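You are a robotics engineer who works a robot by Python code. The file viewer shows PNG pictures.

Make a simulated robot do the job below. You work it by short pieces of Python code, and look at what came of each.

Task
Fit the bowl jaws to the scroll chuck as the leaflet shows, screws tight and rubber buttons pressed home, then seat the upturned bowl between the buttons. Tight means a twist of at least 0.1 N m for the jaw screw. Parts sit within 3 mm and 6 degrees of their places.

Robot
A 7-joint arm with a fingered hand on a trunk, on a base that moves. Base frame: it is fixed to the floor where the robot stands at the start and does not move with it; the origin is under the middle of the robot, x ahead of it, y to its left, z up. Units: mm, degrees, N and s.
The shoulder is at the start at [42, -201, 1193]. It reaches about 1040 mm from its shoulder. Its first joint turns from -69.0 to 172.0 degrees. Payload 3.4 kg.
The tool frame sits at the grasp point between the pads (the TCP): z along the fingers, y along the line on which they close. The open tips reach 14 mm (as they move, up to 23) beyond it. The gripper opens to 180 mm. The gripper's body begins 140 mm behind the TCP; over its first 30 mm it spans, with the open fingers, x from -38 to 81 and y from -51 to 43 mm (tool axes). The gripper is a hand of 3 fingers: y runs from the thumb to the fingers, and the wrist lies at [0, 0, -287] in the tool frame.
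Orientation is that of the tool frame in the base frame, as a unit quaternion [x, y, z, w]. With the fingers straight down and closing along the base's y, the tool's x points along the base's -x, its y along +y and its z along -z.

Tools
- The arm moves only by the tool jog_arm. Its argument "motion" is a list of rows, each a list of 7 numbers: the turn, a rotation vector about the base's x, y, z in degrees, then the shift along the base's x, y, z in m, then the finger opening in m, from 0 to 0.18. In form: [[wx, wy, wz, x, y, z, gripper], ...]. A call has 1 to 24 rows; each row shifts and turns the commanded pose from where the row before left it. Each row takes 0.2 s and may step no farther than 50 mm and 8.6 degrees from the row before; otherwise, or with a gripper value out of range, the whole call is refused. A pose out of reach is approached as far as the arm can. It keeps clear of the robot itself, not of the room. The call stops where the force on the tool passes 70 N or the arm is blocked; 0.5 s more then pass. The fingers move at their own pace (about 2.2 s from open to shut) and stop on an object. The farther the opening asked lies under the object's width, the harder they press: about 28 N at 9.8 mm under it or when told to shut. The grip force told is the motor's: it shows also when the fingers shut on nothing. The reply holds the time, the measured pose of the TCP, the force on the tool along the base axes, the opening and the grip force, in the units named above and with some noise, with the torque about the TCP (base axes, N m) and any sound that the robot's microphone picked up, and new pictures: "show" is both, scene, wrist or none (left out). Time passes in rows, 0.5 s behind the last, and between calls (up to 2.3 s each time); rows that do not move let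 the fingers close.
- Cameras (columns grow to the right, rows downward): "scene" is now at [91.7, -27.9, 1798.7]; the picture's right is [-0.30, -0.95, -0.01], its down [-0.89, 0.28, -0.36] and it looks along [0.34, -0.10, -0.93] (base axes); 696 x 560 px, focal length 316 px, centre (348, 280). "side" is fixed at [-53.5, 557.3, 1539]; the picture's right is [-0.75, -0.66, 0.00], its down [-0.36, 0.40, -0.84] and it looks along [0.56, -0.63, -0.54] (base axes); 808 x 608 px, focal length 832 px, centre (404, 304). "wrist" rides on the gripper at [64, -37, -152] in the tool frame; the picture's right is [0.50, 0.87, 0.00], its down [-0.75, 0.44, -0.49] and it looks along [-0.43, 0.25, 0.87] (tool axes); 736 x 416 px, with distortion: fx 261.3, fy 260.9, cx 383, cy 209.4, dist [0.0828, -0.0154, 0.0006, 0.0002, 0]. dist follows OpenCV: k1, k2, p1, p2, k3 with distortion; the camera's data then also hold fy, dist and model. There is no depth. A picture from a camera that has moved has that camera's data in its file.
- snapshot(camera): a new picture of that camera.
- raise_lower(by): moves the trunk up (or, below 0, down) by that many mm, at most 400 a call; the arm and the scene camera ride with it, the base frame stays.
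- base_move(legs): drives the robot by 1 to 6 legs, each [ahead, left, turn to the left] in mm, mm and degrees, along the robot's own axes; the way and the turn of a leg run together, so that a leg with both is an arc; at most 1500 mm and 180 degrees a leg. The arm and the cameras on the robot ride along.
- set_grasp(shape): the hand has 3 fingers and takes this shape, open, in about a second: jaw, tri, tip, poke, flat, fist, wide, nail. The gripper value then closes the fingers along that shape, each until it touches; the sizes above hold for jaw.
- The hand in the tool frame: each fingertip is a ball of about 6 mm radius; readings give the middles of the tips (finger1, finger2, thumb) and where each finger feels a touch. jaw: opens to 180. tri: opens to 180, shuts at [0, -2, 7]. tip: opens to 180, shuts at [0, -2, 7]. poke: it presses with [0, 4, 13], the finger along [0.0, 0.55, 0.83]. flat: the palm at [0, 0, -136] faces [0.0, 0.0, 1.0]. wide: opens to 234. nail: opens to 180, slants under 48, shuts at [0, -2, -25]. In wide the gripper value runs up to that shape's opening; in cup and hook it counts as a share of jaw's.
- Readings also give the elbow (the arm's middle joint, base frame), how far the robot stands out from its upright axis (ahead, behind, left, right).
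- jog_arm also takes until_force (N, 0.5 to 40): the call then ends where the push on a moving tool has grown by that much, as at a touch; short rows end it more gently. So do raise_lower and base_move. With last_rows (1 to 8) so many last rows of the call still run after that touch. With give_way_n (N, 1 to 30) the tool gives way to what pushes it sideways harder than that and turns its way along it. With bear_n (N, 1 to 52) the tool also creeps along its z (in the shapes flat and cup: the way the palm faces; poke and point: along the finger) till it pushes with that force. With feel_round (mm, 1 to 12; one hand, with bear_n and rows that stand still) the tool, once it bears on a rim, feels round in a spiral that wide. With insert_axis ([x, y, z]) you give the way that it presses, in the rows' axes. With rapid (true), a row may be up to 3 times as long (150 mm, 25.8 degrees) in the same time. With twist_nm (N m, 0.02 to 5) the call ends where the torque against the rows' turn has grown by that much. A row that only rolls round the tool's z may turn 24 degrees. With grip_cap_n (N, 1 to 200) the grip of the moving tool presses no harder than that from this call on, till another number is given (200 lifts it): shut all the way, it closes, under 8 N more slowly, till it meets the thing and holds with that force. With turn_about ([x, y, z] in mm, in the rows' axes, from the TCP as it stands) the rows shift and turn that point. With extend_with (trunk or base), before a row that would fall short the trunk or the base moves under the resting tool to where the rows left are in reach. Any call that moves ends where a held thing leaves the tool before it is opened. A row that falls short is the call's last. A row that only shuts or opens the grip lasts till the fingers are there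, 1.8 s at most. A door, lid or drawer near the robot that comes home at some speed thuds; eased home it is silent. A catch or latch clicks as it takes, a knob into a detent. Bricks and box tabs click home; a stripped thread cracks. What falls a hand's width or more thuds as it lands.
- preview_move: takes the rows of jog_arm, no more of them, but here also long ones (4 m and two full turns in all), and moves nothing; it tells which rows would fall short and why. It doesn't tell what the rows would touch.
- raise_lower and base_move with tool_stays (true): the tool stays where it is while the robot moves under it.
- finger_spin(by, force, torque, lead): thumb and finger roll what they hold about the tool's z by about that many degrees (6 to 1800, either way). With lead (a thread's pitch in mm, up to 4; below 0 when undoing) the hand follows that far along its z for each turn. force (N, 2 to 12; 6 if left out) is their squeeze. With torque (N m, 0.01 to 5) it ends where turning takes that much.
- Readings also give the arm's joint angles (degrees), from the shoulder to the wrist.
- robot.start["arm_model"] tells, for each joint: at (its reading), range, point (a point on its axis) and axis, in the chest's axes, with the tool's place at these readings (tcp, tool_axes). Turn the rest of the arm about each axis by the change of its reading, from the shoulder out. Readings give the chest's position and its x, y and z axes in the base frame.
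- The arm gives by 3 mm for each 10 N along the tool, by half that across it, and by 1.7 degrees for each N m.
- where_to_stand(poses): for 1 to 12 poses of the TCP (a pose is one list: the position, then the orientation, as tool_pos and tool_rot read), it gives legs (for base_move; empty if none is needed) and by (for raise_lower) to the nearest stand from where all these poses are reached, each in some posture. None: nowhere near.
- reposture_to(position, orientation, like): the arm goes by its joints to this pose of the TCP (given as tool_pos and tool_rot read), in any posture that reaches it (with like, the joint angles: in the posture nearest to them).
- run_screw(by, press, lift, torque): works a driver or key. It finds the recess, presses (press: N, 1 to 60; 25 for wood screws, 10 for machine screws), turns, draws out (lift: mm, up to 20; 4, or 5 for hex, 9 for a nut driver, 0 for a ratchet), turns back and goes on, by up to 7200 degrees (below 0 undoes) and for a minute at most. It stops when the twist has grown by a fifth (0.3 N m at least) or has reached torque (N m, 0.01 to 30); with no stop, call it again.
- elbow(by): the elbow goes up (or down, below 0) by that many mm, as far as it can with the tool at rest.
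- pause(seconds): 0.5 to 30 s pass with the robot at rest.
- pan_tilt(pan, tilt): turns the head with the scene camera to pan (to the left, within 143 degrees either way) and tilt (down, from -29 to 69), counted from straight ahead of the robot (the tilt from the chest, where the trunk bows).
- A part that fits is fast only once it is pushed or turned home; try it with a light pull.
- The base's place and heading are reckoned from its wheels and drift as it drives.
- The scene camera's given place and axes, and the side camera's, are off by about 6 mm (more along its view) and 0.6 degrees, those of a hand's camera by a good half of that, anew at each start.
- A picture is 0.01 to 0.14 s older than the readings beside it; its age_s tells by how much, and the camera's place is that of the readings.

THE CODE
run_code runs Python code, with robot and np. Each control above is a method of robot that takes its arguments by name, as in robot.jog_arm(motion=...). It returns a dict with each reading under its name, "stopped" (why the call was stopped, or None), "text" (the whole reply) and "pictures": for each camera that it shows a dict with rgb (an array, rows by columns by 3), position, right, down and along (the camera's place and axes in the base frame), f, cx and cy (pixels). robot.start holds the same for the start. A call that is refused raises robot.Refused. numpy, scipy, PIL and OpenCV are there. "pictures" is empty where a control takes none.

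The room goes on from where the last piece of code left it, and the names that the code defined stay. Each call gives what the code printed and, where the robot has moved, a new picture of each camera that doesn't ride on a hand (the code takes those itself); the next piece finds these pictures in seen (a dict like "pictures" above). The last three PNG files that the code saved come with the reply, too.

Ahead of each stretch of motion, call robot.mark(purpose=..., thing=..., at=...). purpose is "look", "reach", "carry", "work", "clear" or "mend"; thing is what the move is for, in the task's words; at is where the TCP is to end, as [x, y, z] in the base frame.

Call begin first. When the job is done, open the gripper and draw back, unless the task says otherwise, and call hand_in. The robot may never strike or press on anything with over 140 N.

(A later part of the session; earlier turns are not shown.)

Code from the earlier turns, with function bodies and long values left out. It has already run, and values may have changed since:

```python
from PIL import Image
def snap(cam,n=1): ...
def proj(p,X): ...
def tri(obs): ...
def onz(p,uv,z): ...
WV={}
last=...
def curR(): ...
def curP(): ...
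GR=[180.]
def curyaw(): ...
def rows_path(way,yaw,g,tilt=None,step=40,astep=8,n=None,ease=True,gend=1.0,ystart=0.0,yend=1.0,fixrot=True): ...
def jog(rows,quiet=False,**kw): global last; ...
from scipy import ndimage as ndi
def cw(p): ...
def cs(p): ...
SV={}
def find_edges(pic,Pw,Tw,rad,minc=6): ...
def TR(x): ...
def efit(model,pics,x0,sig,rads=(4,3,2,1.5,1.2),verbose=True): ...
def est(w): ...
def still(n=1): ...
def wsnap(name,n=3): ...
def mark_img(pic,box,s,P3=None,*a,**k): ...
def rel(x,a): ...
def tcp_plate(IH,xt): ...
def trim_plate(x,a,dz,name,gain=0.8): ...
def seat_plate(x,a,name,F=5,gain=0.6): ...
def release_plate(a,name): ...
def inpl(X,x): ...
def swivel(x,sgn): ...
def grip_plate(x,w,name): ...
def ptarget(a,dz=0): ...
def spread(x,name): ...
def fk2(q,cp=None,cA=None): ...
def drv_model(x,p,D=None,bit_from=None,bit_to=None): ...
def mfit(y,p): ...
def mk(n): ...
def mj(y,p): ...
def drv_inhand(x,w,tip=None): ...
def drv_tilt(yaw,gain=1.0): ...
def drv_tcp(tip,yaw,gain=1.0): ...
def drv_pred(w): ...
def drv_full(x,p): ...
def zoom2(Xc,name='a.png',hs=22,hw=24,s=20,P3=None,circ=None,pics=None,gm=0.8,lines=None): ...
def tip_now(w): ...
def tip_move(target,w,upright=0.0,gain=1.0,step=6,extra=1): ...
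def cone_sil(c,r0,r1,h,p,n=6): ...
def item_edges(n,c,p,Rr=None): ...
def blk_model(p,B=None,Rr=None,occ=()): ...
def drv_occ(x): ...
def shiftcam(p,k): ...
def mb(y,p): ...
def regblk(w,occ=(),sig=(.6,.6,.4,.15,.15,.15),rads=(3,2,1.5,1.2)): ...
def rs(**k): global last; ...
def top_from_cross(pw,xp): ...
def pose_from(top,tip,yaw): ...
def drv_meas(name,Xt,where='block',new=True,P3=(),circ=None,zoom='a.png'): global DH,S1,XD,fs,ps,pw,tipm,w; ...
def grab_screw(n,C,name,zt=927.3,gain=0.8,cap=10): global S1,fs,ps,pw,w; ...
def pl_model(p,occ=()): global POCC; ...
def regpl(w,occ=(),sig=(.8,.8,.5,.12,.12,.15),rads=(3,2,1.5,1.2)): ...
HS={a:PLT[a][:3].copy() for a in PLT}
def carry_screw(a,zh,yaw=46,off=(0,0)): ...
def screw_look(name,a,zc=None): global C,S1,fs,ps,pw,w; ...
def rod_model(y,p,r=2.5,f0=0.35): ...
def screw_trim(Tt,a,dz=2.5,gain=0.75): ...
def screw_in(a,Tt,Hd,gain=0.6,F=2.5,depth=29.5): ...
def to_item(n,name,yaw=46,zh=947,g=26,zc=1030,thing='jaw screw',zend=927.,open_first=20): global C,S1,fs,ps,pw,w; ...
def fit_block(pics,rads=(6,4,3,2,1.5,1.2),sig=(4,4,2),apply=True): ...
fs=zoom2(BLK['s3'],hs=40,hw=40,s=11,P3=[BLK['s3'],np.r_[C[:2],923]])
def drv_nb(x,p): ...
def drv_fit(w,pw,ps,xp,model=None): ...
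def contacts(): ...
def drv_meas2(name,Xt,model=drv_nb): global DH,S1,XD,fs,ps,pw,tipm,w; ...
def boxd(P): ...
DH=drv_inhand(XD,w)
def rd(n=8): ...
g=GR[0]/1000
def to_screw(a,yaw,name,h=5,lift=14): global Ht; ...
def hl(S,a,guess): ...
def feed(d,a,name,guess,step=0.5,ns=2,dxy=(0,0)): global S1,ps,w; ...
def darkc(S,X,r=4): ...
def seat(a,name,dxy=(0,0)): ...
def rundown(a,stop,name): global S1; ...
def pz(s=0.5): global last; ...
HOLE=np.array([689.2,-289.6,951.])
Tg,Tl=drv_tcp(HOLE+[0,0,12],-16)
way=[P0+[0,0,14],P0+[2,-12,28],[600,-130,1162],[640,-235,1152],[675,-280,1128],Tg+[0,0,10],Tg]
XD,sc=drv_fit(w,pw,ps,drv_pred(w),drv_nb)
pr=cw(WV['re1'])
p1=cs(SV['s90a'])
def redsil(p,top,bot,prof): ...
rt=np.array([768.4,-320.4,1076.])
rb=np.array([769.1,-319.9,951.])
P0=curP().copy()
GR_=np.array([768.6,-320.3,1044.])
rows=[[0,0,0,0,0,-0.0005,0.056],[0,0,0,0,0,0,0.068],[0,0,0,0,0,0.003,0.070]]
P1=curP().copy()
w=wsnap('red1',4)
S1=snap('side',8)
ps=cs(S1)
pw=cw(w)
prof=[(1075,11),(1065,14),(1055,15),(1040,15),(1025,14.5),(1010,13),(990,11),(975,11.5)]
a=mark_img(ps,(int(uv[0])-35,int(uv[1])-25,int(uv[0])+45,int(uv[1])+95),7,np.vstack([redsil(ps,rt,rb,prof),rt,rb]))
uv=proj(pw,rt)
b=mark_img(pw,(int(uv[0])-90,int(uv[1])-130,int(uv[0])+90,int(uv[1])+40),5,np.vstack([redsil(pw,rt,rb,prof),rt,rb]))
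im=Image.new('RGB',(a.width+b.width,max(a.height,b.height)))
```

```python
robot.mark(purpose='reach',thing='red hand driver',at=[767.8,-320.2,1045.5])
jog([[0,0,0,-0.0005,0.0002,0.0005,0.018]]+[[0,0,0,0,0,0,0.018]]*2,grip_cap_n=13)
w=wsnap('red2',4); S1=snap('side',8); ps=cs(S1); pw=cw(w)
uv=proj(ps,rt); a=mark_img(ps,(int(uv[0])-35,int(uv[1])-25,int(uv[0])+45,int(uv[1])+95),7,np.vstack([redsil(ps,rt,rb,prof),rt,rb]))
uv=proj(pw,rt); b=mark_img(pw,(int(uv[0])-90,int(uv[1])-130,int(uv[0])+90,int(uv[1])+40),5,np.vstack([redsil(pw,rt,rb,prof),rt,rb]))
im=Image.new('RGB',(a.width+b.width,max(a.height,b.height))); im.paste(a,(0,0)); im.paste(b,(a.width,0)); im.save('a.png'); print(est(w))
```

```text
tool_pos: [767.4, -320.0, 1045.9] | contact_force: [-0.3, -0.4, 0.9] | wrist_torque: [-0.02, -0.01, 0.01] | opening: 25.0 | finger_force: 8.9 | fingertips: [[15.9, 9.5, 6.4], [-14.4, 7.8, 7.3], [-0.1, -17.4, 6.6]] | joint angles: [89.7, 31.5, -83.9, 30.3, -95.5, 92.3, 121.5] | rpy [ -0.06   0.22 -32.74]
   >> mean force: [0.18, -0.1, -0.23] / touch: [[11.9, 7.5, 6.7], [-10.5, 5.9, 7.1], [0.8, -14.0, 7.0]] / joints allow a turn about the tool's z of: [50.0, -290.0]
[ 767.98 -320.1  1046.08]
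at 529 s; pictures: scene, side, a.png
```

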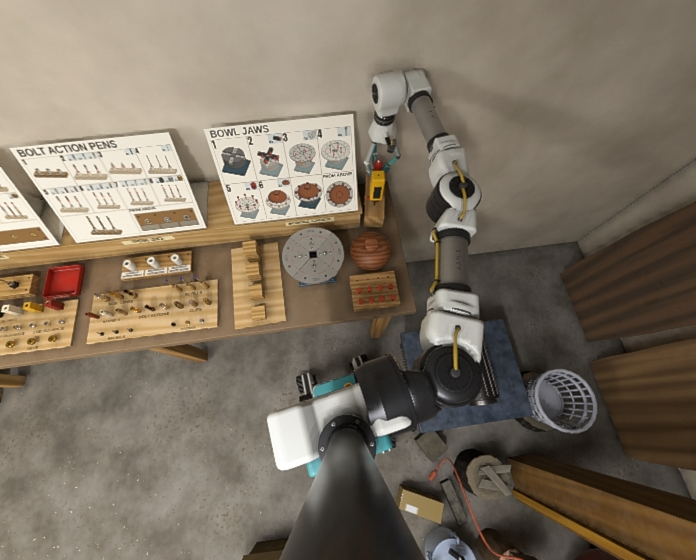

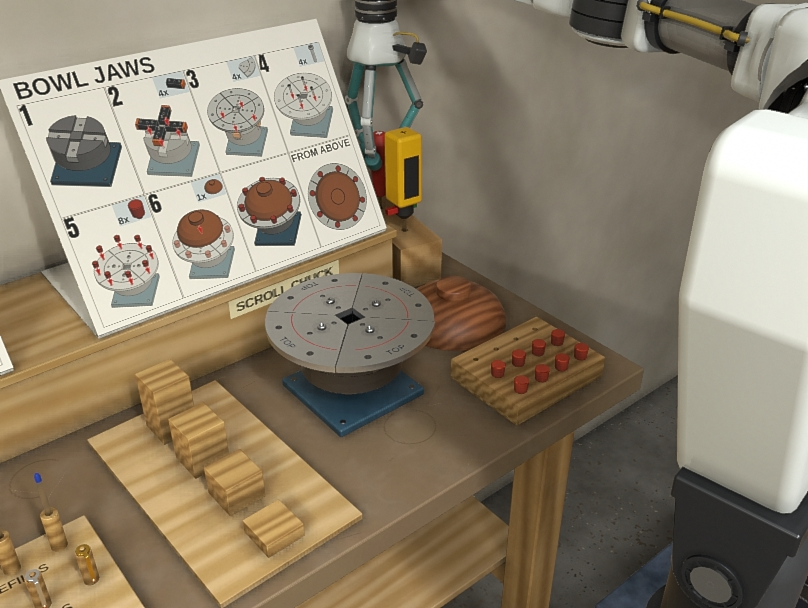

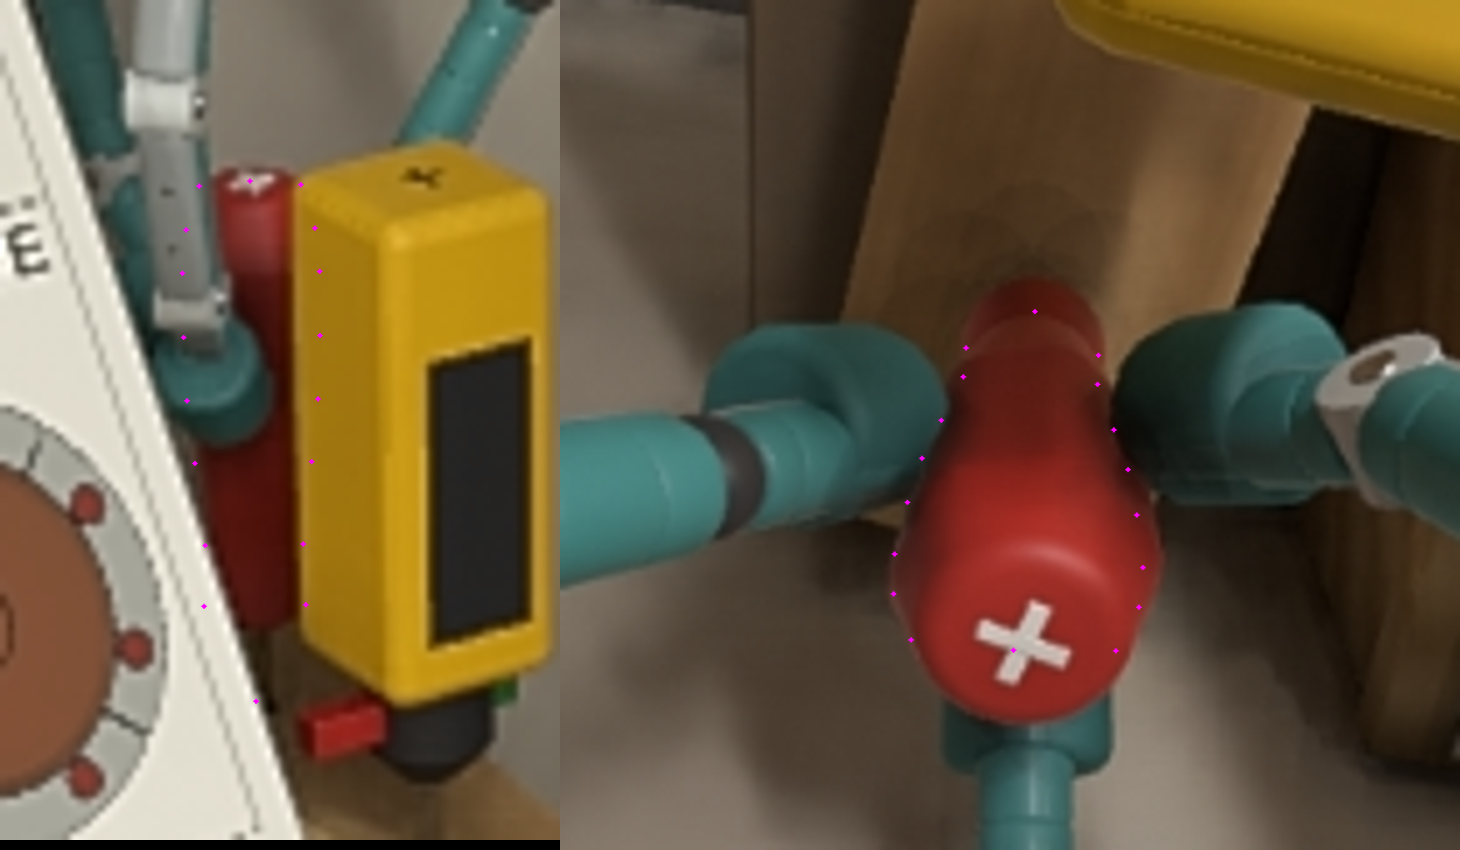

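```python
P0=curP().copy(); Tg=np.array([534.3,-59.5,1173.])
robot.mark(purpose='carry',thing='red hand driver to the first jaw screw',at=[float(v) for v in Tg])
GR[0]=10
r1=[[0,0,0,0,0,0,0.010]]+[[0,0,0,0,0,d/1000,0.010] for d in (6,14,20,22,22)]
Ps=P0+[0,0,84]
way=[Ps+[-6,-5,35],[740,-345,1190],[680,-348,1196],[625,-300,1196],[570,-170,1192],[540,-78,1183],Tg]
_c=last['tool_pos']; last['tool_pos']=list(Ps); r2=rows_path(way,120,10,step=32,astep=8.3,ystart=0.2); last['tool_pos']=_c
jog(r1+r2+still(1),grip_cap_n=12)
w=wsnap('red3',4); S1=snap('side',8); SV['red3']=S1; ps=cs(S1); pw=cw(w)
C=est(w); rt=C+curR().apply([0,0,-30]); rb=C+curR().apply([0,0,159])
uv=proj(ps,C); a=mark_img(ps,(int(uv[0])-45,int(uv[1])-35,int(uv[0])+45,int(uv[1])+135),6,np.vstack([rt,rb]))
uv=proj(pw,rt); b=mark_img(pw,(int(uv[0])-80,int(uv[1])-150,int(uv[0])+80,int(uv[1])+30),5.6,np.vstack([rt,rb]))
im=Image.new('RGB',(a.width+b.width,max(a.height,b.height))); im.paste(a,(0,0)); im.paste(b,(a.width,0)); im.save('a.png'); print(C)
```

```text
tool_pos: [532.6, -60.2, 1172.9] | contact_force: [0.5, 0.6, 0.3] | wrist_torque: [0.0, 0.03, -0.02] | opening: 26.2 | finger_force: 12.4 | fingertips: [[16.5, 8.0, 6.2], [-14.9, 6.1, 7.5], [0.2, -17.9, 5.4]] | joint angles: [98.3, 37.0, -81.1, 95.4, -82.2, 102.9, 30.1] | rpy [ -0.08  -0.31 119.59]
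   >> touch: [[11.8, 7.6, 6.0], [-12.1, 4.9, 6.8], [0.2, -15.4, 5.6]] / joints allow a turn about the tool's z of: [140.0, -200.0]
[ 532.71  -60.78 1172.72]
at 537 s; pictures: scene, side, a.png
```

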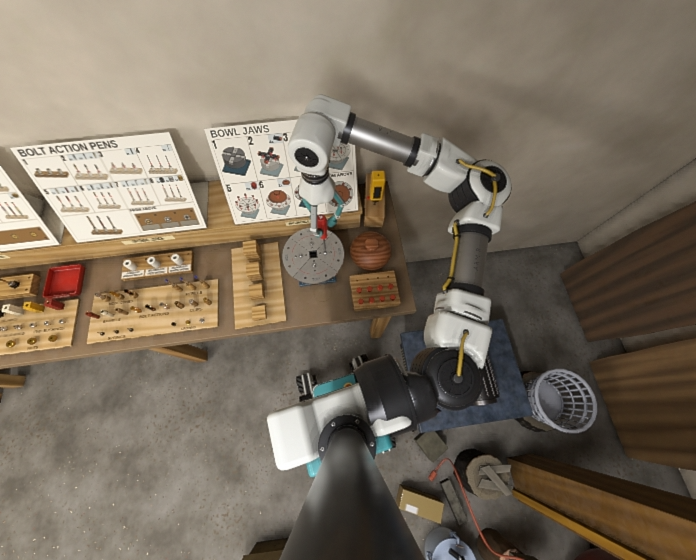

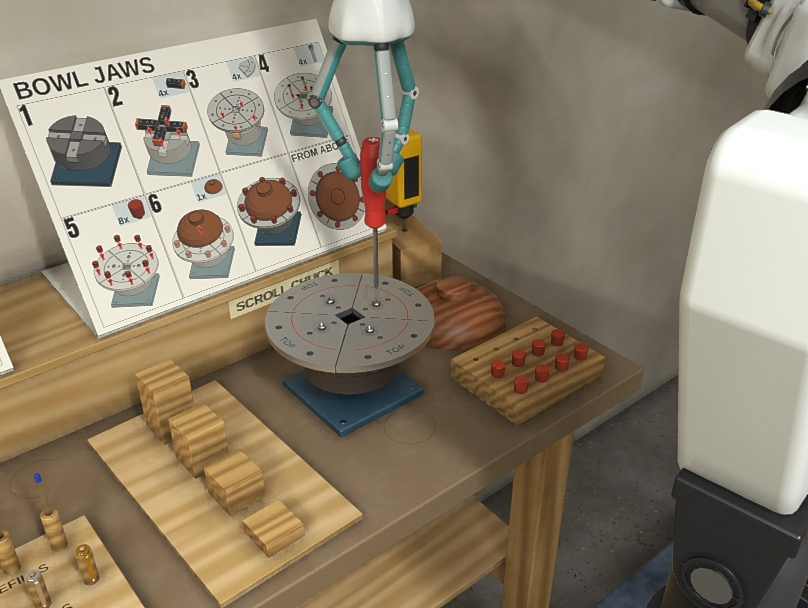

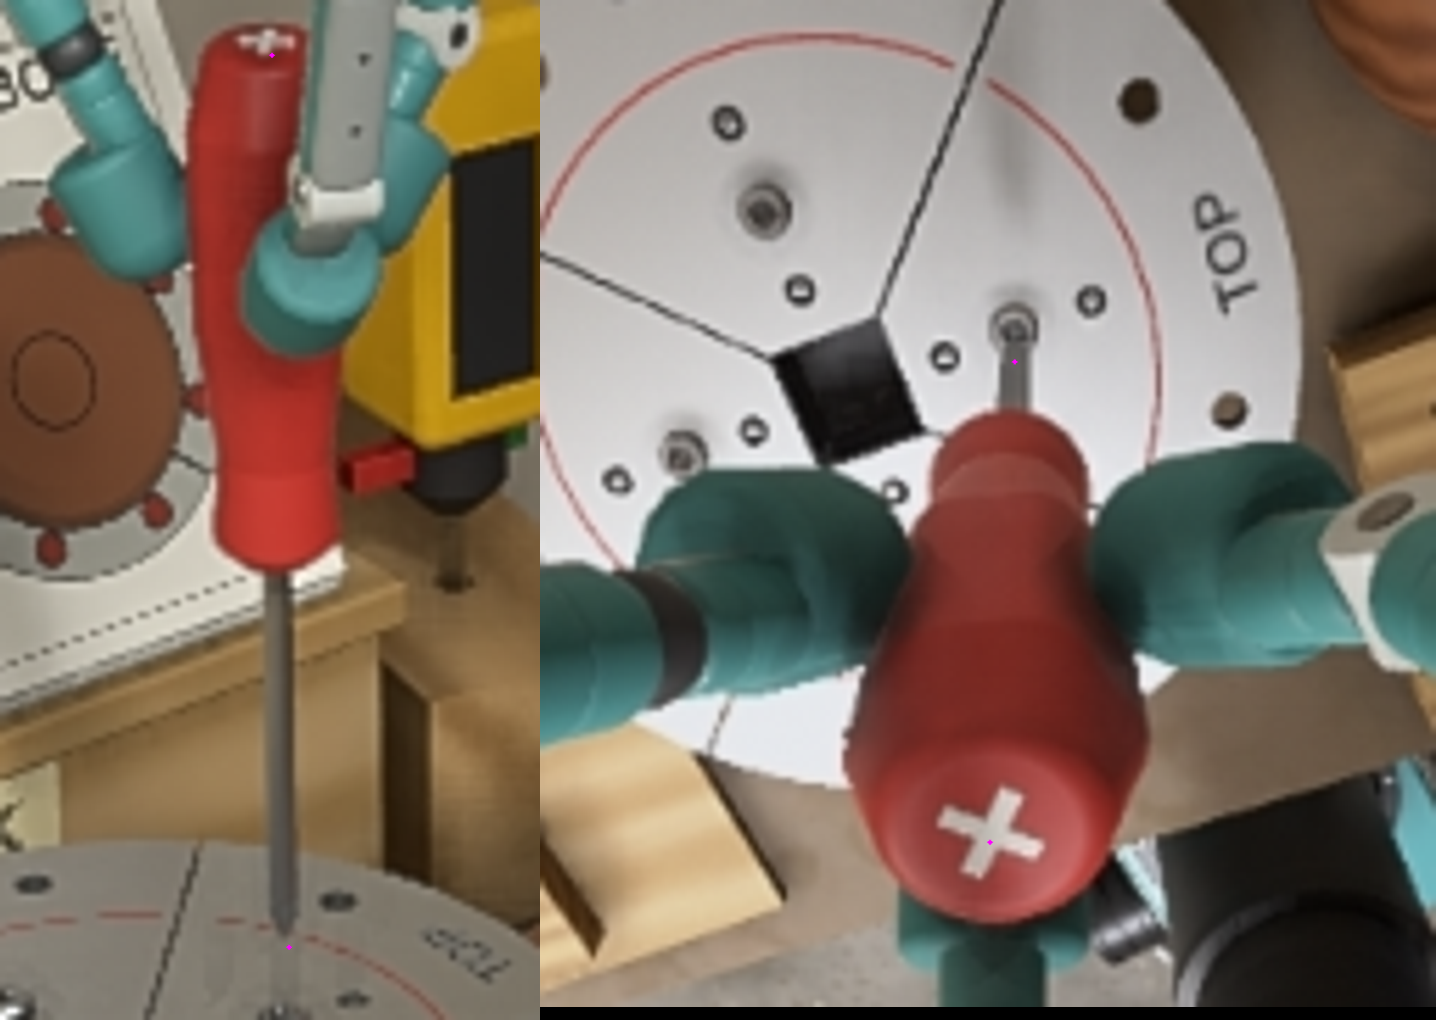

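```python
uvs=proj(ps,C); us,vs=int(uvs[0])-45,int(uvs[1])-35; uvw=proj(pw,rt); uw,vw=int(uvw[0])-80,int(uvw[1])-150
Fs=lambda X,Y:(us+X/6,vs+Y/6); Fw=lambda X,Y:(uw+(X-540)/5.6,vw+Y/5.6)
top,e=tri([(ps,Fs(265,42)),(pw,Fw(990,833))]); print('top',top,e,curR().inv().apply(top-C))
tp,e=tri([(ps,Fs(285,937)),(pw,Fw(1016,343))]); print('tip',tp,e,np.linalg.norm(tp-top),curR().inv().apply(tp-C))
RD=dict(L=188.,top=(8.6,3.,3.),col=(8.7,100.5,3.),rs=2.9)
def red_model(x,p,D=None):
    D=D or RD; side=p.get('dist') is None
    Rr=TR(np.r_[x[:5],0]); c=Rr.inv().apply(np.array(p['position'])-x[:3]); az=np.arctan2(c[1],c[0]); Ps=[];Ts=[]
    def torus(Rm,s,rho,angs):
        for a in az+np.radians(angs):
            e=np.array([np.cos(a),np.sin(a),0]); t=np.array([-e[1],e[0],0]); q=Rm*e+[0,0,-s]; n=np.cross(t,q-c); n/=np.linalg.norm(n)
            if n@e<0: n=-n
            Ps.append(q+rho*n); Ts.append(t)
    torus(*D['top'],np.linspace(115,245,14)); torus(*D['col'],np.linspace(-75,75,16))
    u=c[:2]/np.linalg.norm(c[:2]); n_=np.array([-u[1],u[0]])
    for sg in(1,-1):
        for s in (np.linspace(110,176,14) if side else np.linspace(D['L']-32,D['L']-10,10)):
            Ps.append(np.r_[sg*n_*D['rs'],-s]); Ts.append(np.array([0,0,1.]))
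    P_=Rr.apply(np.array(Ps))+x[:3]; return P_,Rr.apply(np.array(Ts)),np.ones(len(P_),bool)
XR=pose_from(top,tp,0); print(XR)
def red_show(x,name='b.png'):
    ims=[]
    for p,s in ((ps,6),(pw,8)):
        P_,_,v=red_model(x,p); P_=np.vstack([P_,x[:3],x[:3]+RD['L']*TR(np.r_[x[:5],0]).apply([0,0,-1])]); uv=proj(p,P_)
        b=(int(uv[:,0].min())-15,int(uv[:,1].min())-6,int(uv[:,0].max())+15,int(uv[:,1].max())+8); ims.append(mark_img(p,b,s,P_))
    im=Image.new('RGB',(sum(i.width for i in ims),max(i.height for i in ims))); im.paste(ims[0],(0,0)); im.paste(ims[1],(ims[0].width,0)); im.save(name)
red_show(XR)
```

```text
top [ 534.79  -61.85 1204.48] [0.4, 0.4] [  1.78  -1.34 -31.77]
tip [ 535.61  -62.08 1013.83] [0.0, 0.0] 190.64388787840255 [  3.43  -1.66 158.87]
[ 534.79  -61.85 1204.48   -0.07   -0.25    0.  ]
at 537 s; pictures: a.png, b.png
```

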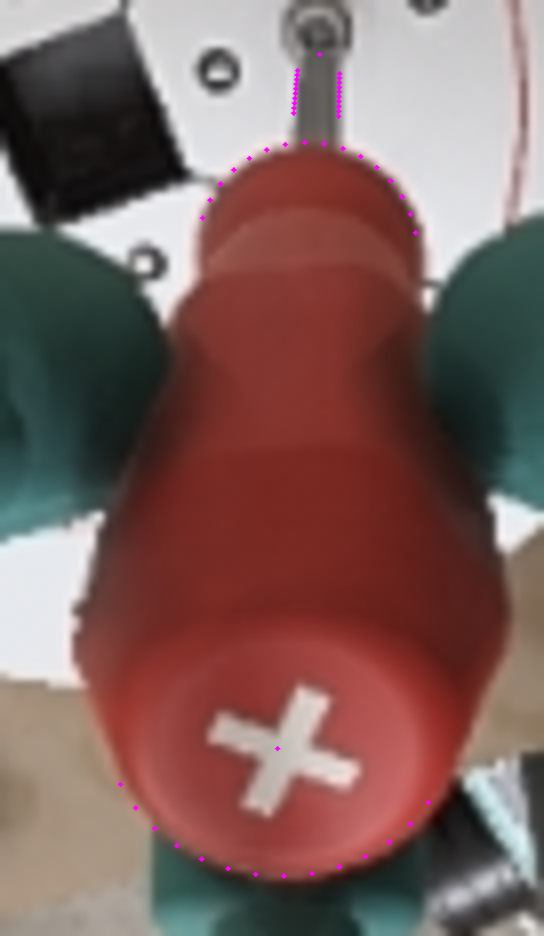

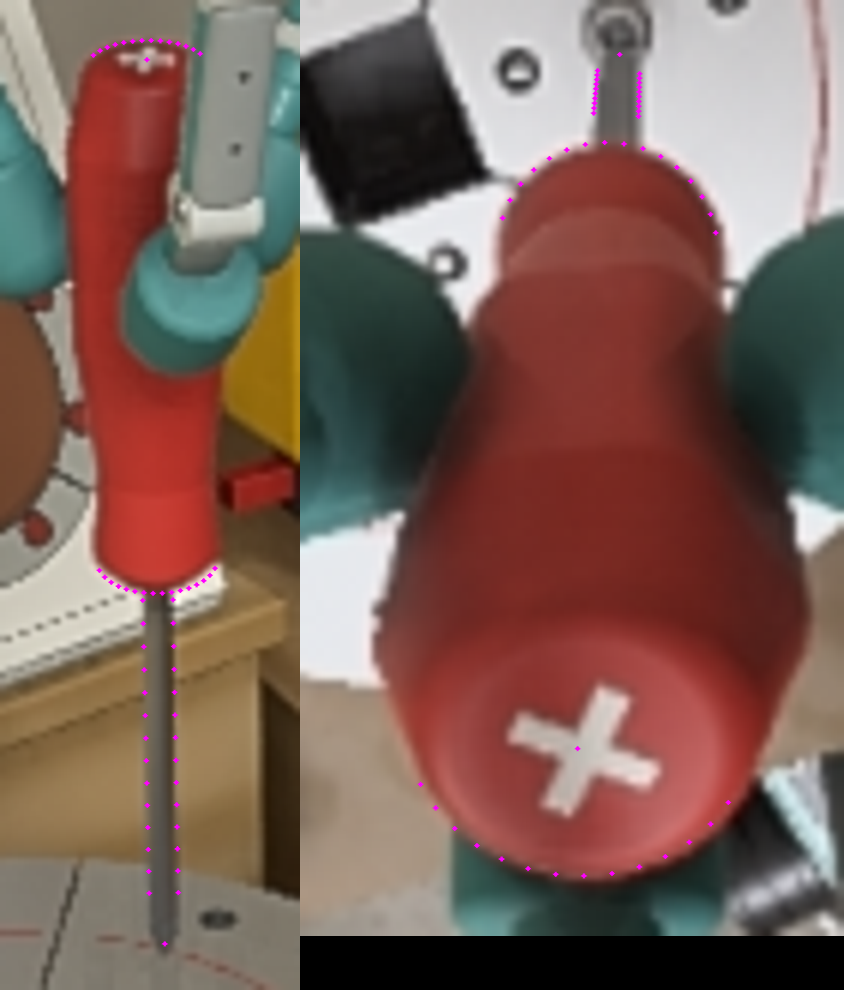

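```python
RD['L']=190.3
def red_occ(x): x6=np.r_[x[:5],0]; return [(x6,[-16,-16,-106],[16,16,1]),(x6,[-4,-4,-192],[4,4,-100])]
pw,k=regpl(w,red_occ(XR)); print(k)
mD=lambda y:dict(L=190.3,top=(y[5],3.,3.),col=(y[6],y[7],3.),rs=y[8])
y=efit(lambda y,p:red_model(y[:5],p,mD(y)),[ps,pw],np.r_[XR[:5],8.8,8.6,99.8,2.7],[.5,.5,.4,.6,.6,1,1,2,.4],rads=(2.5,2,1.5,1.2))
RD.update(mD(y)); XR=y[:5]; red_show(XR)
def red_tip(x): return x[:3]+RD['L']*TR(np.r_[x[:5],0]).apply([0,0,-1])
def red_inhand(x,w):
    Rt=curR().inv(); t=red_tip(x); return dict(tip=Rt.apply(t-est(w)),top=Rt.apply(x[:3]-est(w)),ax=Rt.apply((t-x[:3])/RD['L']))
DH=red_inhand(XR,w); tipm=red_tip(XR); print(DH,tipm)
def cross_px(pw,X):
    uv=proj(pw,X); u0,v0=int(uv[0])-22,int(uv[1])-20; a=pw['rgb'][v0:v0+40,u0:u0+44].astype(float)
    red=(a[...,0]-a[...,1])>35; holes=ndi.binary_fill_holes(red)&~red; lab,n=ndi.label(holes)
    if n==0: return uv
    k=1+np.argmax(ndi.sum(holes,lab,range(1,n+1))); c=ndi.center_of_mass(lab==k); return np.array([u0+c[1]+.5,v0+c[0]+.5])
def red_meas(name,Xt,where='chuck',new=True):
    global w,S1,pw,ps,XR,DH,tipm,fs
    if new: w=wsnap(name,4); S1=snap('side',6); SV[name]=S1
    ps=cs(S1); C=est(w); t0=C+curR().apply(DH['top']); tp=C+curR().apply(DH['tip']); x0=pose_from(t0,tp,0)[:5]
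    pw=regpl(w,red_occ(x0))[0] if where=='chuck' else cw(w)
    t1=onz(pw,cross_px(pw,t0),t0[2]); gp=t0+(tp-t0)*0.2; best=None
    for xs,rads in ((pose_from(t1,tp,0)[:5],(3,2,1.5,1.2)),(pose_from(t1,tp,0)[:5],(6,4,3,2,1.5,1.2)),(pose_from(t1,gp,0)[:5],(6,4,3,2,1.5,1.2))):
        x=efit(red_model,[ps,pw],xs,[1,1,1,2,2],rads=rads,verbose=False); sc=0
        for p in (ps,pw):
            P_,T_,v=red_model(x,p); q,nn,ok=find_edges(p,P_,T_,1.2); d=np.abs(((proj(p,P_)-q)*nn).sum(1)); sc+=((d<0.6)&ok&v).sum()
        if best is None or sc>best[0]: best=(sc,x)
    XR=best[1]; DH=red_inhand(XR,w); tipm=red_tip(XR)
    print('red',XR,'score',best[0],'in hand',DH['tip'],DH['top'],'\ntip',tipm,'tip-target',tipm-Xt)
    fs=zoom2((tipm+Xt)/2,'a.png',P3=[tipm,Xt],hs=16,hw=18)
HT={270:np.array([534.2,-59.5,997.2]),180:np.array([501.9,-14.0,997.4]),90:np.array([547.8,18.7,997.4]),0:np.array([580.4,-27.1,997.4])}
Ht=HT[270]
robot.mark(purpose='reach',thing='recess of the first jaw screw',at=[float(v) for v in curP()+(Ht+[0,0,-3]-tipm)])
jog(tip_move(Ht+[0,0,3.5],w,gain=0.9,step=4.5,extra=1))
red_meas('r270a',Ht)
```

```text
[ 0.32  0.67 -0.17  0.07  0.05  0.12]
fit [ 534.61  -61.66 1204.32    0.2    -0.11    8.8     9.16   98.36    2.89] sd [0.2  0.16 0.22 0.11 0.14 0.24 0.19 0.39 0.07] n [57, 48] med 0.16000000000000003
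{'tip': array([  2.17,  -1.63, 158.69]), 'top': array([  1.53,  -1.27, -31.61]), 'ax': array([ 0., -0.,  1.])} [ 534.97  -61.   1014.02]
tool_pos: [533.7, -58.8, 1160.0] | contact_force: [0.3, 0.4, -1.1] | wrist_torque: [0.0, -0.01, 0.01] | opening: 26.4 | finger_force: 11.4 | fingertips: [[16.5, 8.0, 6.2], [-14.9, 6.1, 7.5], [0.2, -17.9, 5.4]] | joint angles: [97.3, 37.1, -81.5, 95.9, -83.0, 101.9, 30.4] | rpy [  0.07  -0.35 119.59]
   >> touch: [[11.7, 6.9, 7.0], [-11.1, 5.4, 7.2], [0.1, -14.9, 6.7]] / joints allow a turn about the tool's z of: [140.0, -200.0]
red [ 534.45  -60.09 1192.      0.31   -0.32] score 95 in hand [  2.    -2.32 158.38] [  1.19  -0.65 -31.92] 
tip [ 535.51  -59.06 1001.71] tip-target [1.31 0.44 4.51]
at 538 s; pictures: scene, side, b.png, a.png
```

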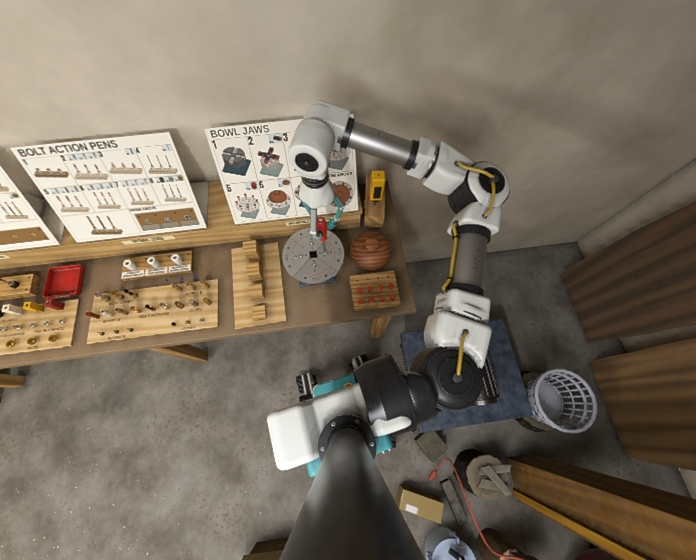

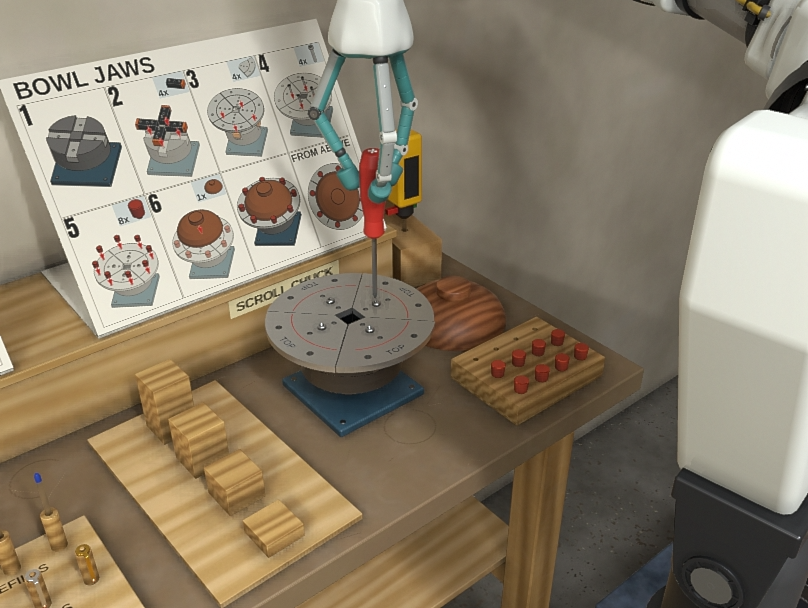

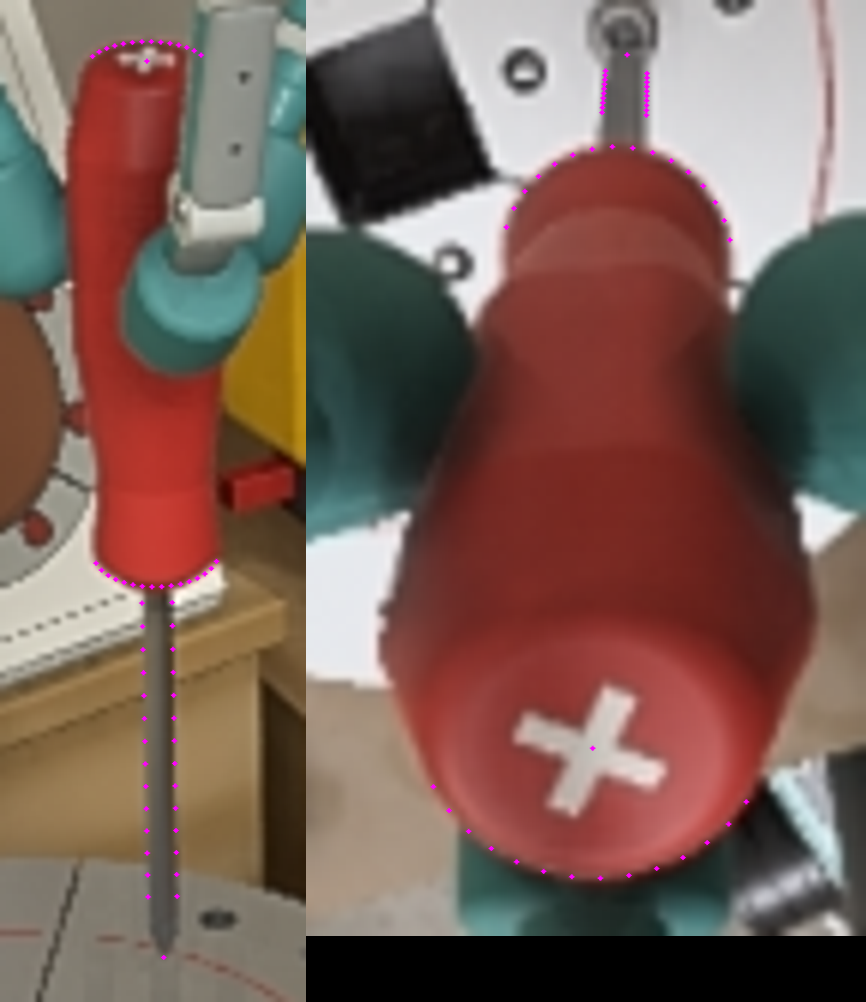

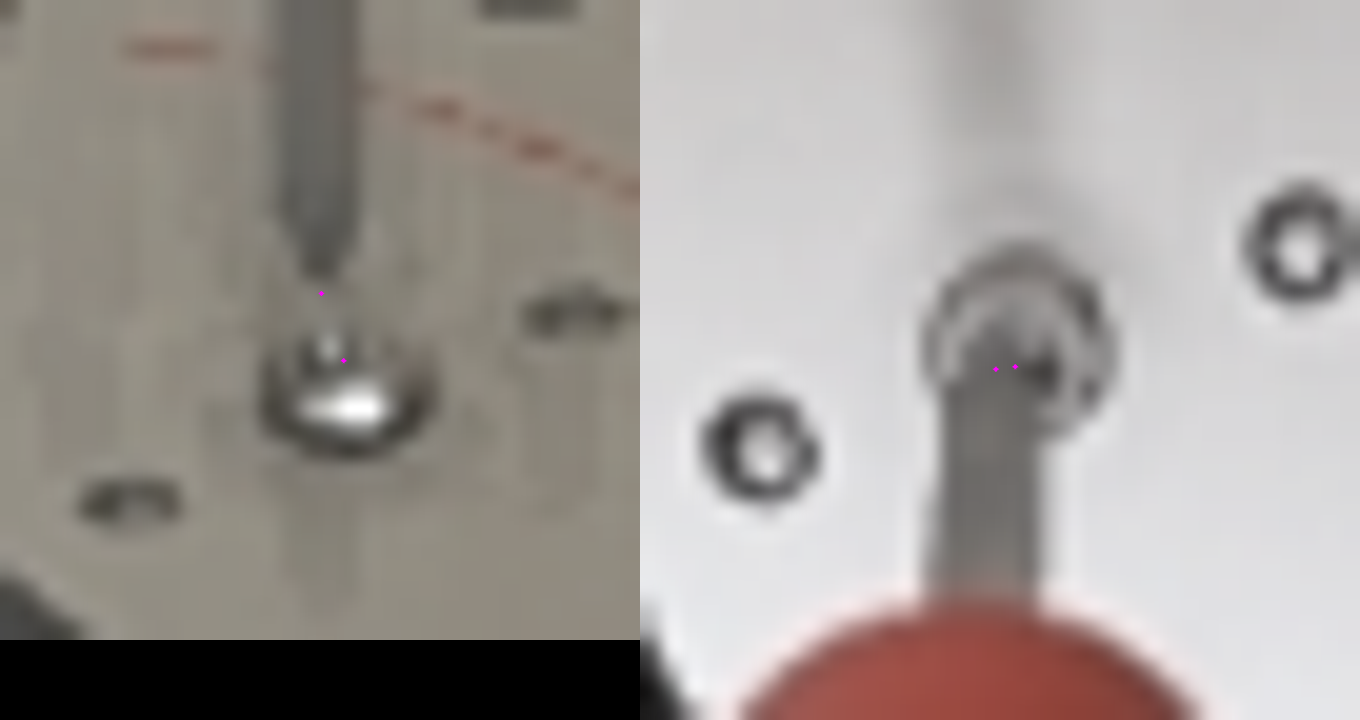

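```python
g=GR[0]/1000
def red_seat(name,F=5):
    d=(Ht-tipm)[:2]*0.9; h=tipm[2]-Ht[2]
    rows=[[0,0,0,d[0]/2000,d[1]/2000,-max(0.2,(h-2.5)/2)/1000,g]]*2+[[0,0,0,0,0,-0.0009,g]]*10
    jog(rows,until_force=F,quiet=True); print(last['stopped'],last['contact_force'],last['tool_pos'])
    red_meas(name,Ht)
red_seat('r270b')
```

```text
stopped in row 12: the force on the tool changed by as much as was asked; the commanded pose now lies on the row's line, as far along as the tool got [0.2, -0.2, 0.9] [531.3, -58.9, 1152.0]
red [ 533.48  -59.67 1184.83    0.     -0.29] score 95 in hand [  3.19  -2.24 157.63] [  1.53  -1.15 -32.66] 
tip [534.45 -59.67 994.53] tip-target [ 0.25 -0.17 -2.67]
at 540 s; pictures: scene, side, a.png
```

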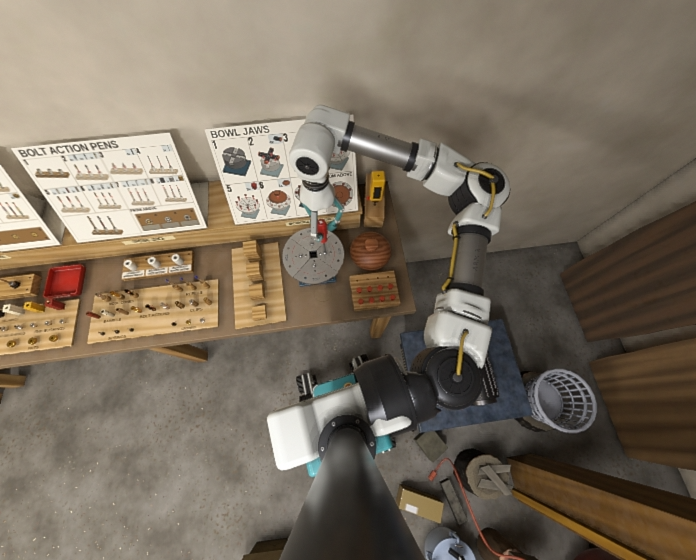

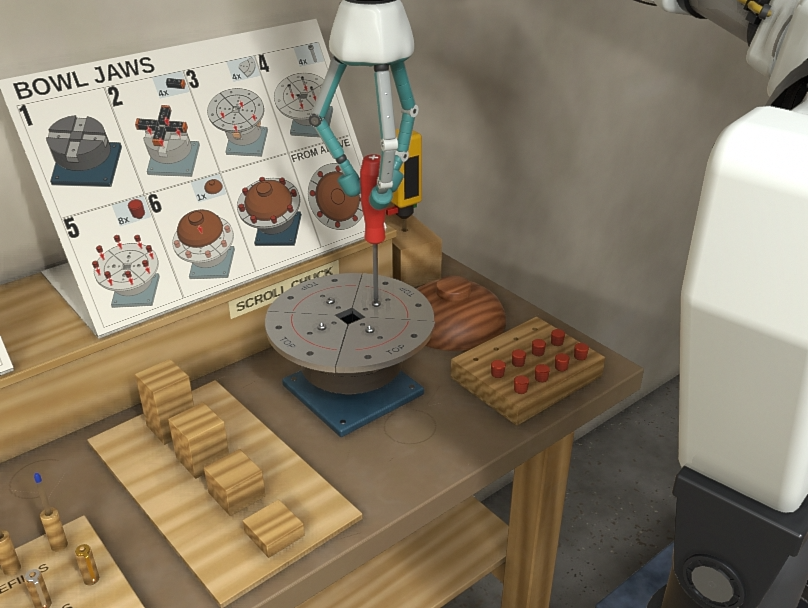

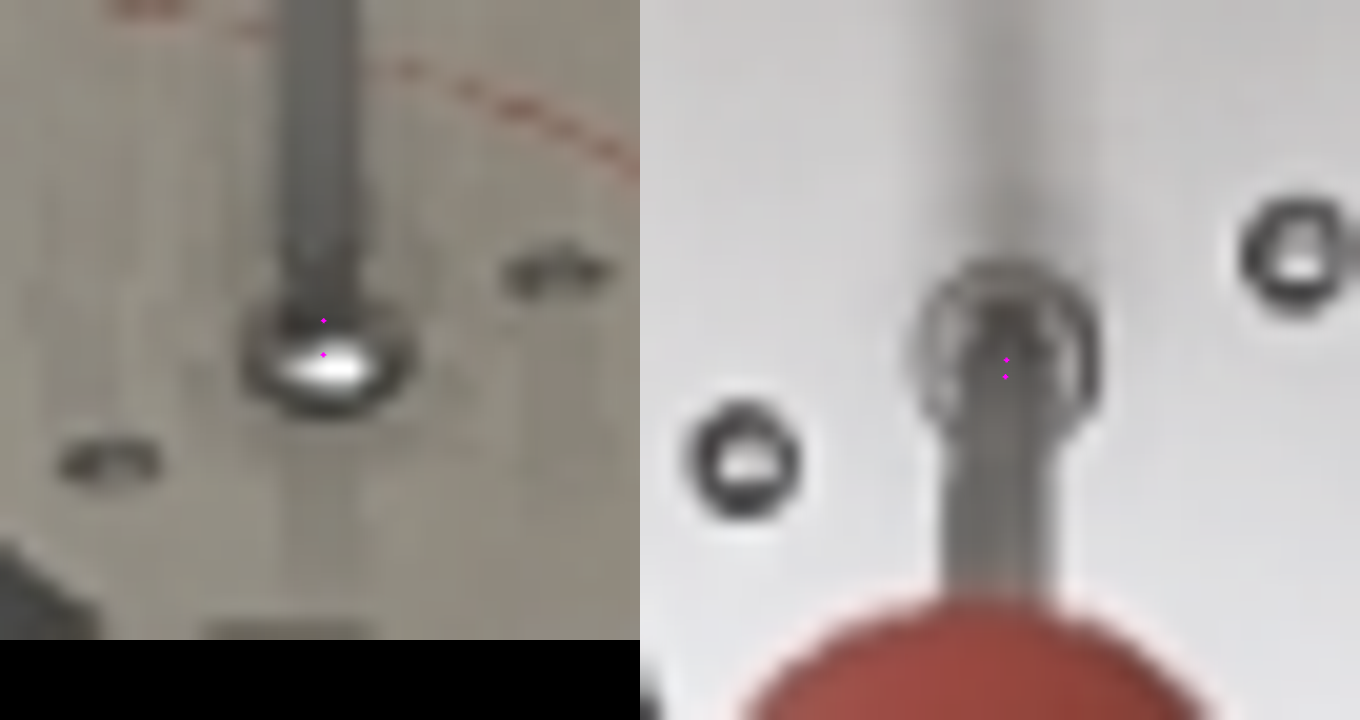

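```python
def cross_ang(pw,X):
    uv=cross_px(pw,X); u0,v0=int(uv[0])-16,int(uv[1])-15; a=pw['rgb'][v0:v0+30,u0:u0+32].astype(float)
    W=np.clip(a[...,1]-np.median(a[...,1])-25,0,None); vv,uu=np.nonzero(W>0)
    P=np.array([onz(pw,(u0+u+.5,v0+v+.5),X[2]) for u,v in zip(uu,vv)]); c=onz(pw,uv,X[2]); z=(P[:,0]-c[0])+1j*(P[:,1]-c[1]); m=np.abs(z)<7
    return np.degrees(np.angle((W[vv,uu][m]*z[m]**4/np.abs(z[m])**2).sum()))/4
def tighten(name,dz=6,n=20,da=4,T=0.15,lead=4):
    ta=[float(v) for v in (np.r_[Ht[:2],tipm[2]]-est(w))]; a0=cross_ang(pw,XR[:3]); y0=curyaw()
    rows=([[0,0,-2,0,0,-dz/lead/1000,g]]*lead if dz else [])+[[0,0,-da,0,0,0,g]]*n
    jog(rows,twist_nm=T,turn_about=ta)
    red_meas(name,Ht); print('hand turned',round(curyaw()-y0,1),'handle cross',round(a0,1),'->',round(cross_ang(pw,XR[:3]),1))
robot.mark(purpose='work',thing='tighten the first jaw screw',at=[float(v) for v in curP()])
tighten('r270c')
```

```text
tool_pos: [535.1, -56.4, 1151.4] | contact_force: [-0.4, 0.0, 10.1] | wrist_torque: [0.01, -0.01, -0.01] | opening: 27.5 | finger_force: 11.7 | fingertips: [[16.5, 8.0, 6.2], [-14.6, 7.2, 5.8], [0.2, -17.9, 5.4]] | joint angles: [99.0, 37.0, -85.5, 96.1, -82.4, 98.8, 118.0] | rpy [-0.09 -0.33 31.94]
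   >> touch: [[13.0, 6.2, 5.4], [-11.8, 5.2, 6.1], [-0.5, -14.9, 5.7]] / joints allow a turn about the tool's z of: [50.0, -290.0]
red [ 535.    -58.02 1184.85   -0.53    0.18] score 81 in hand [  3.39  -2.15 156.78] [  0.85  -1.27 -33.5 ] 
tip [534.41 -59.8  994.56] tip-target [ 0.21 -0.3  -2.64]
hand turned -87.6 handle cross 36.0 -> 38.7
at 546 s; pictures: scene, side, a.png
```

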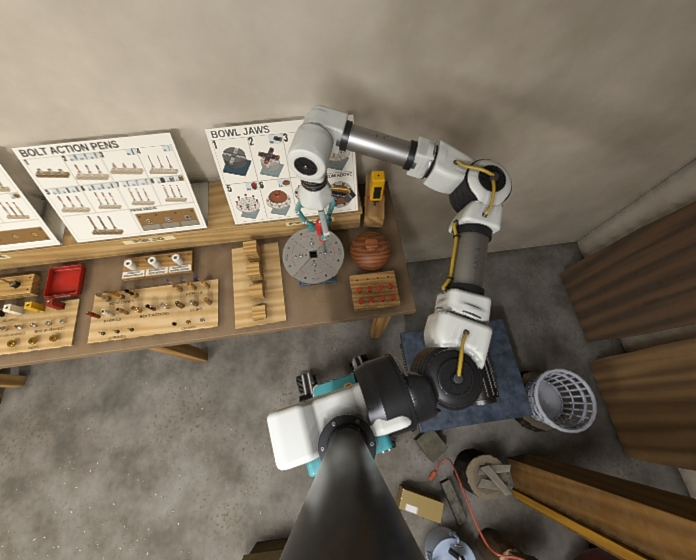

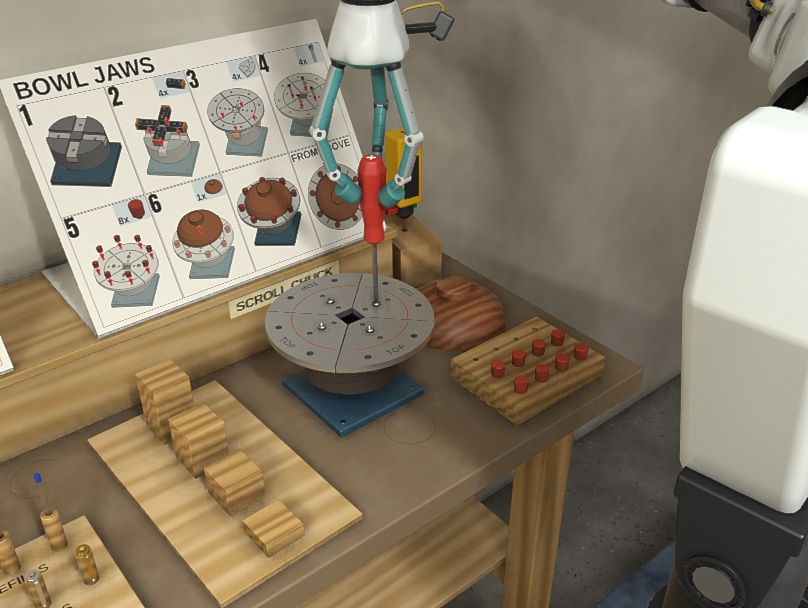

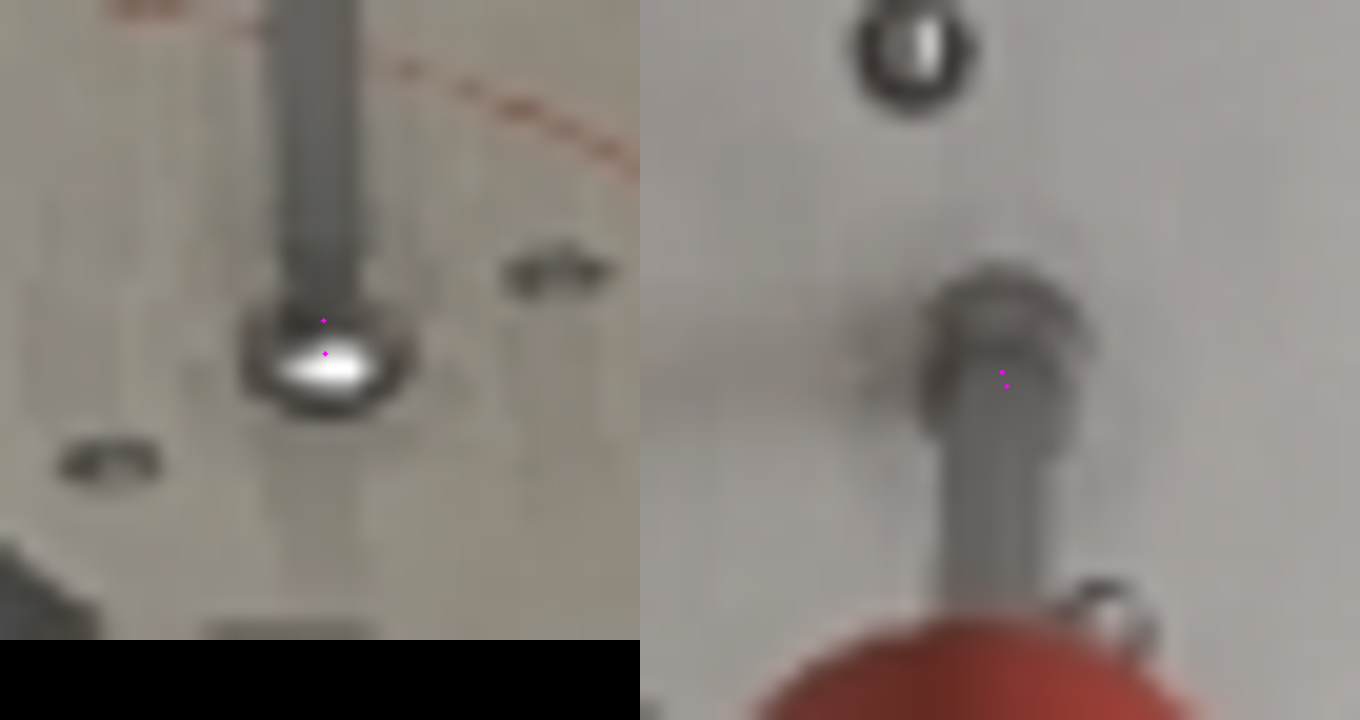

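```python
for k in ('t270a','t270f','s180a','red3','r270a','r270b','r270c'):
    S=SV[k]; p=cs(S); uv=proj(p,np.array(HS[270])+[0,0,2]); u0,v0=int(round(uv[0])),int(round(uv[1]))
    print(k,[hl(S,a,0.5) for a in (270,180,90,0)] if k[0]=='r' else hl(S,270,.5)); print(S['rgb'][v0-1:v0+5,u0-4:u0+5].astype(float).mean(2).round(0).astype(int))
```

```text
t270a 0.53
[[ 72  93  57  76  77  88  87  77  89]
 [ 63  75  94 110 165 165  93  59  75]
 [ 51  67 141 190 255 255 115  44  72]
 [ 71  49  60  76 107 107  49  55 102]
 [109  97  63  60  43  52  72 108 116]
 [105 105 108 104 101 103 102 104 106]]
t270f 0.47
[[ 70  76  47  46  56  63  70  76  85]
 [ 64  75  85  96 154 156  89  66  72]
 [ 53  69 140 192 255 255 115  45  71]
 [ 71  50  60  77 108 107  49  55 100]
 [111  96  62  55  43  52  71 109 115]
 [105 103 102  98  99 100 100 104 106]]
s180a 0.53
[[ 80  82  52  76  82 100  92  82  86]
 [ 78  80  93 111 166 165  94  64  69]
 [ 78  89 146 186 255 255 113  42  69]
 [ 80  76  63  71 104 106  46  53  99]
 [ 89  89  63  58  44  54  71 108 115]
 [ 86  90 106 111 110 109 105 102 106]]
red3 [np.float64(0.54), np.float64(-0.01), np.float64(0.43), np.float64(0.44)]
[[ 71  93  57  75  76  90  93  84  86]
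 [ 63  75  93 110 166 167  95  64  70]
 [ 52  67 140 191 255 255 115  43  69]
 [ 70  50  59  76 107 107  49  54 100]
 [112  98  64  61  45  56  74 109 114]
 [106 105 109 111 112 110 106 104 106]]
r270a [np.float64(0.54), np.float64(-0.01), np.float64(0.43), np.float64(0.44)]
[[ 66  84  53  75  79  97  96  85  86]
 [ 61  69  90 110 165 168  98  64  69]
 [ 52  66 138 191 255 255 115  43  69]
 [ 70  50  59  76 106 107  50  54 100]
 [110  94  61  55  44  56  75 109 114]
 [103 100 103 100 104 107 107 103 106]]
r270b [np.float64(0.48), np.float64(-0.01), np.float64(0.44), np.float64(0.44)]
[[ 75  65  40  42  55  57  74  82  89]
 [ 69  76  78 101 159 153  87  63  72]
 [ 58  71 131 207 255 255 122  47  70]
 [ 73  53  58  83 109 106  51  54 102]
 [108  95  59  45  41  51  72 108 115]
 [106 102  99 101 100 103 103 103 104]]
r270c [np.float64(0.5), np.float64(-0.01), np.float64(0.43), np.float64(0.44)]
[[ 66  62  41  41  59  57  67  83  88]
 [ 63  66  73 106 165 157  89  65  72]
 [ 55  67 136 214 255 255 124  50  72]
 [ 70  52  60  86 108 107  53  56 103]
 [109  96  59  45  42  52  73 109 114]
 [106 100 100 100 100 102 102 103 105]]
at 546 s; pictures: none, as the robot has not moved
```

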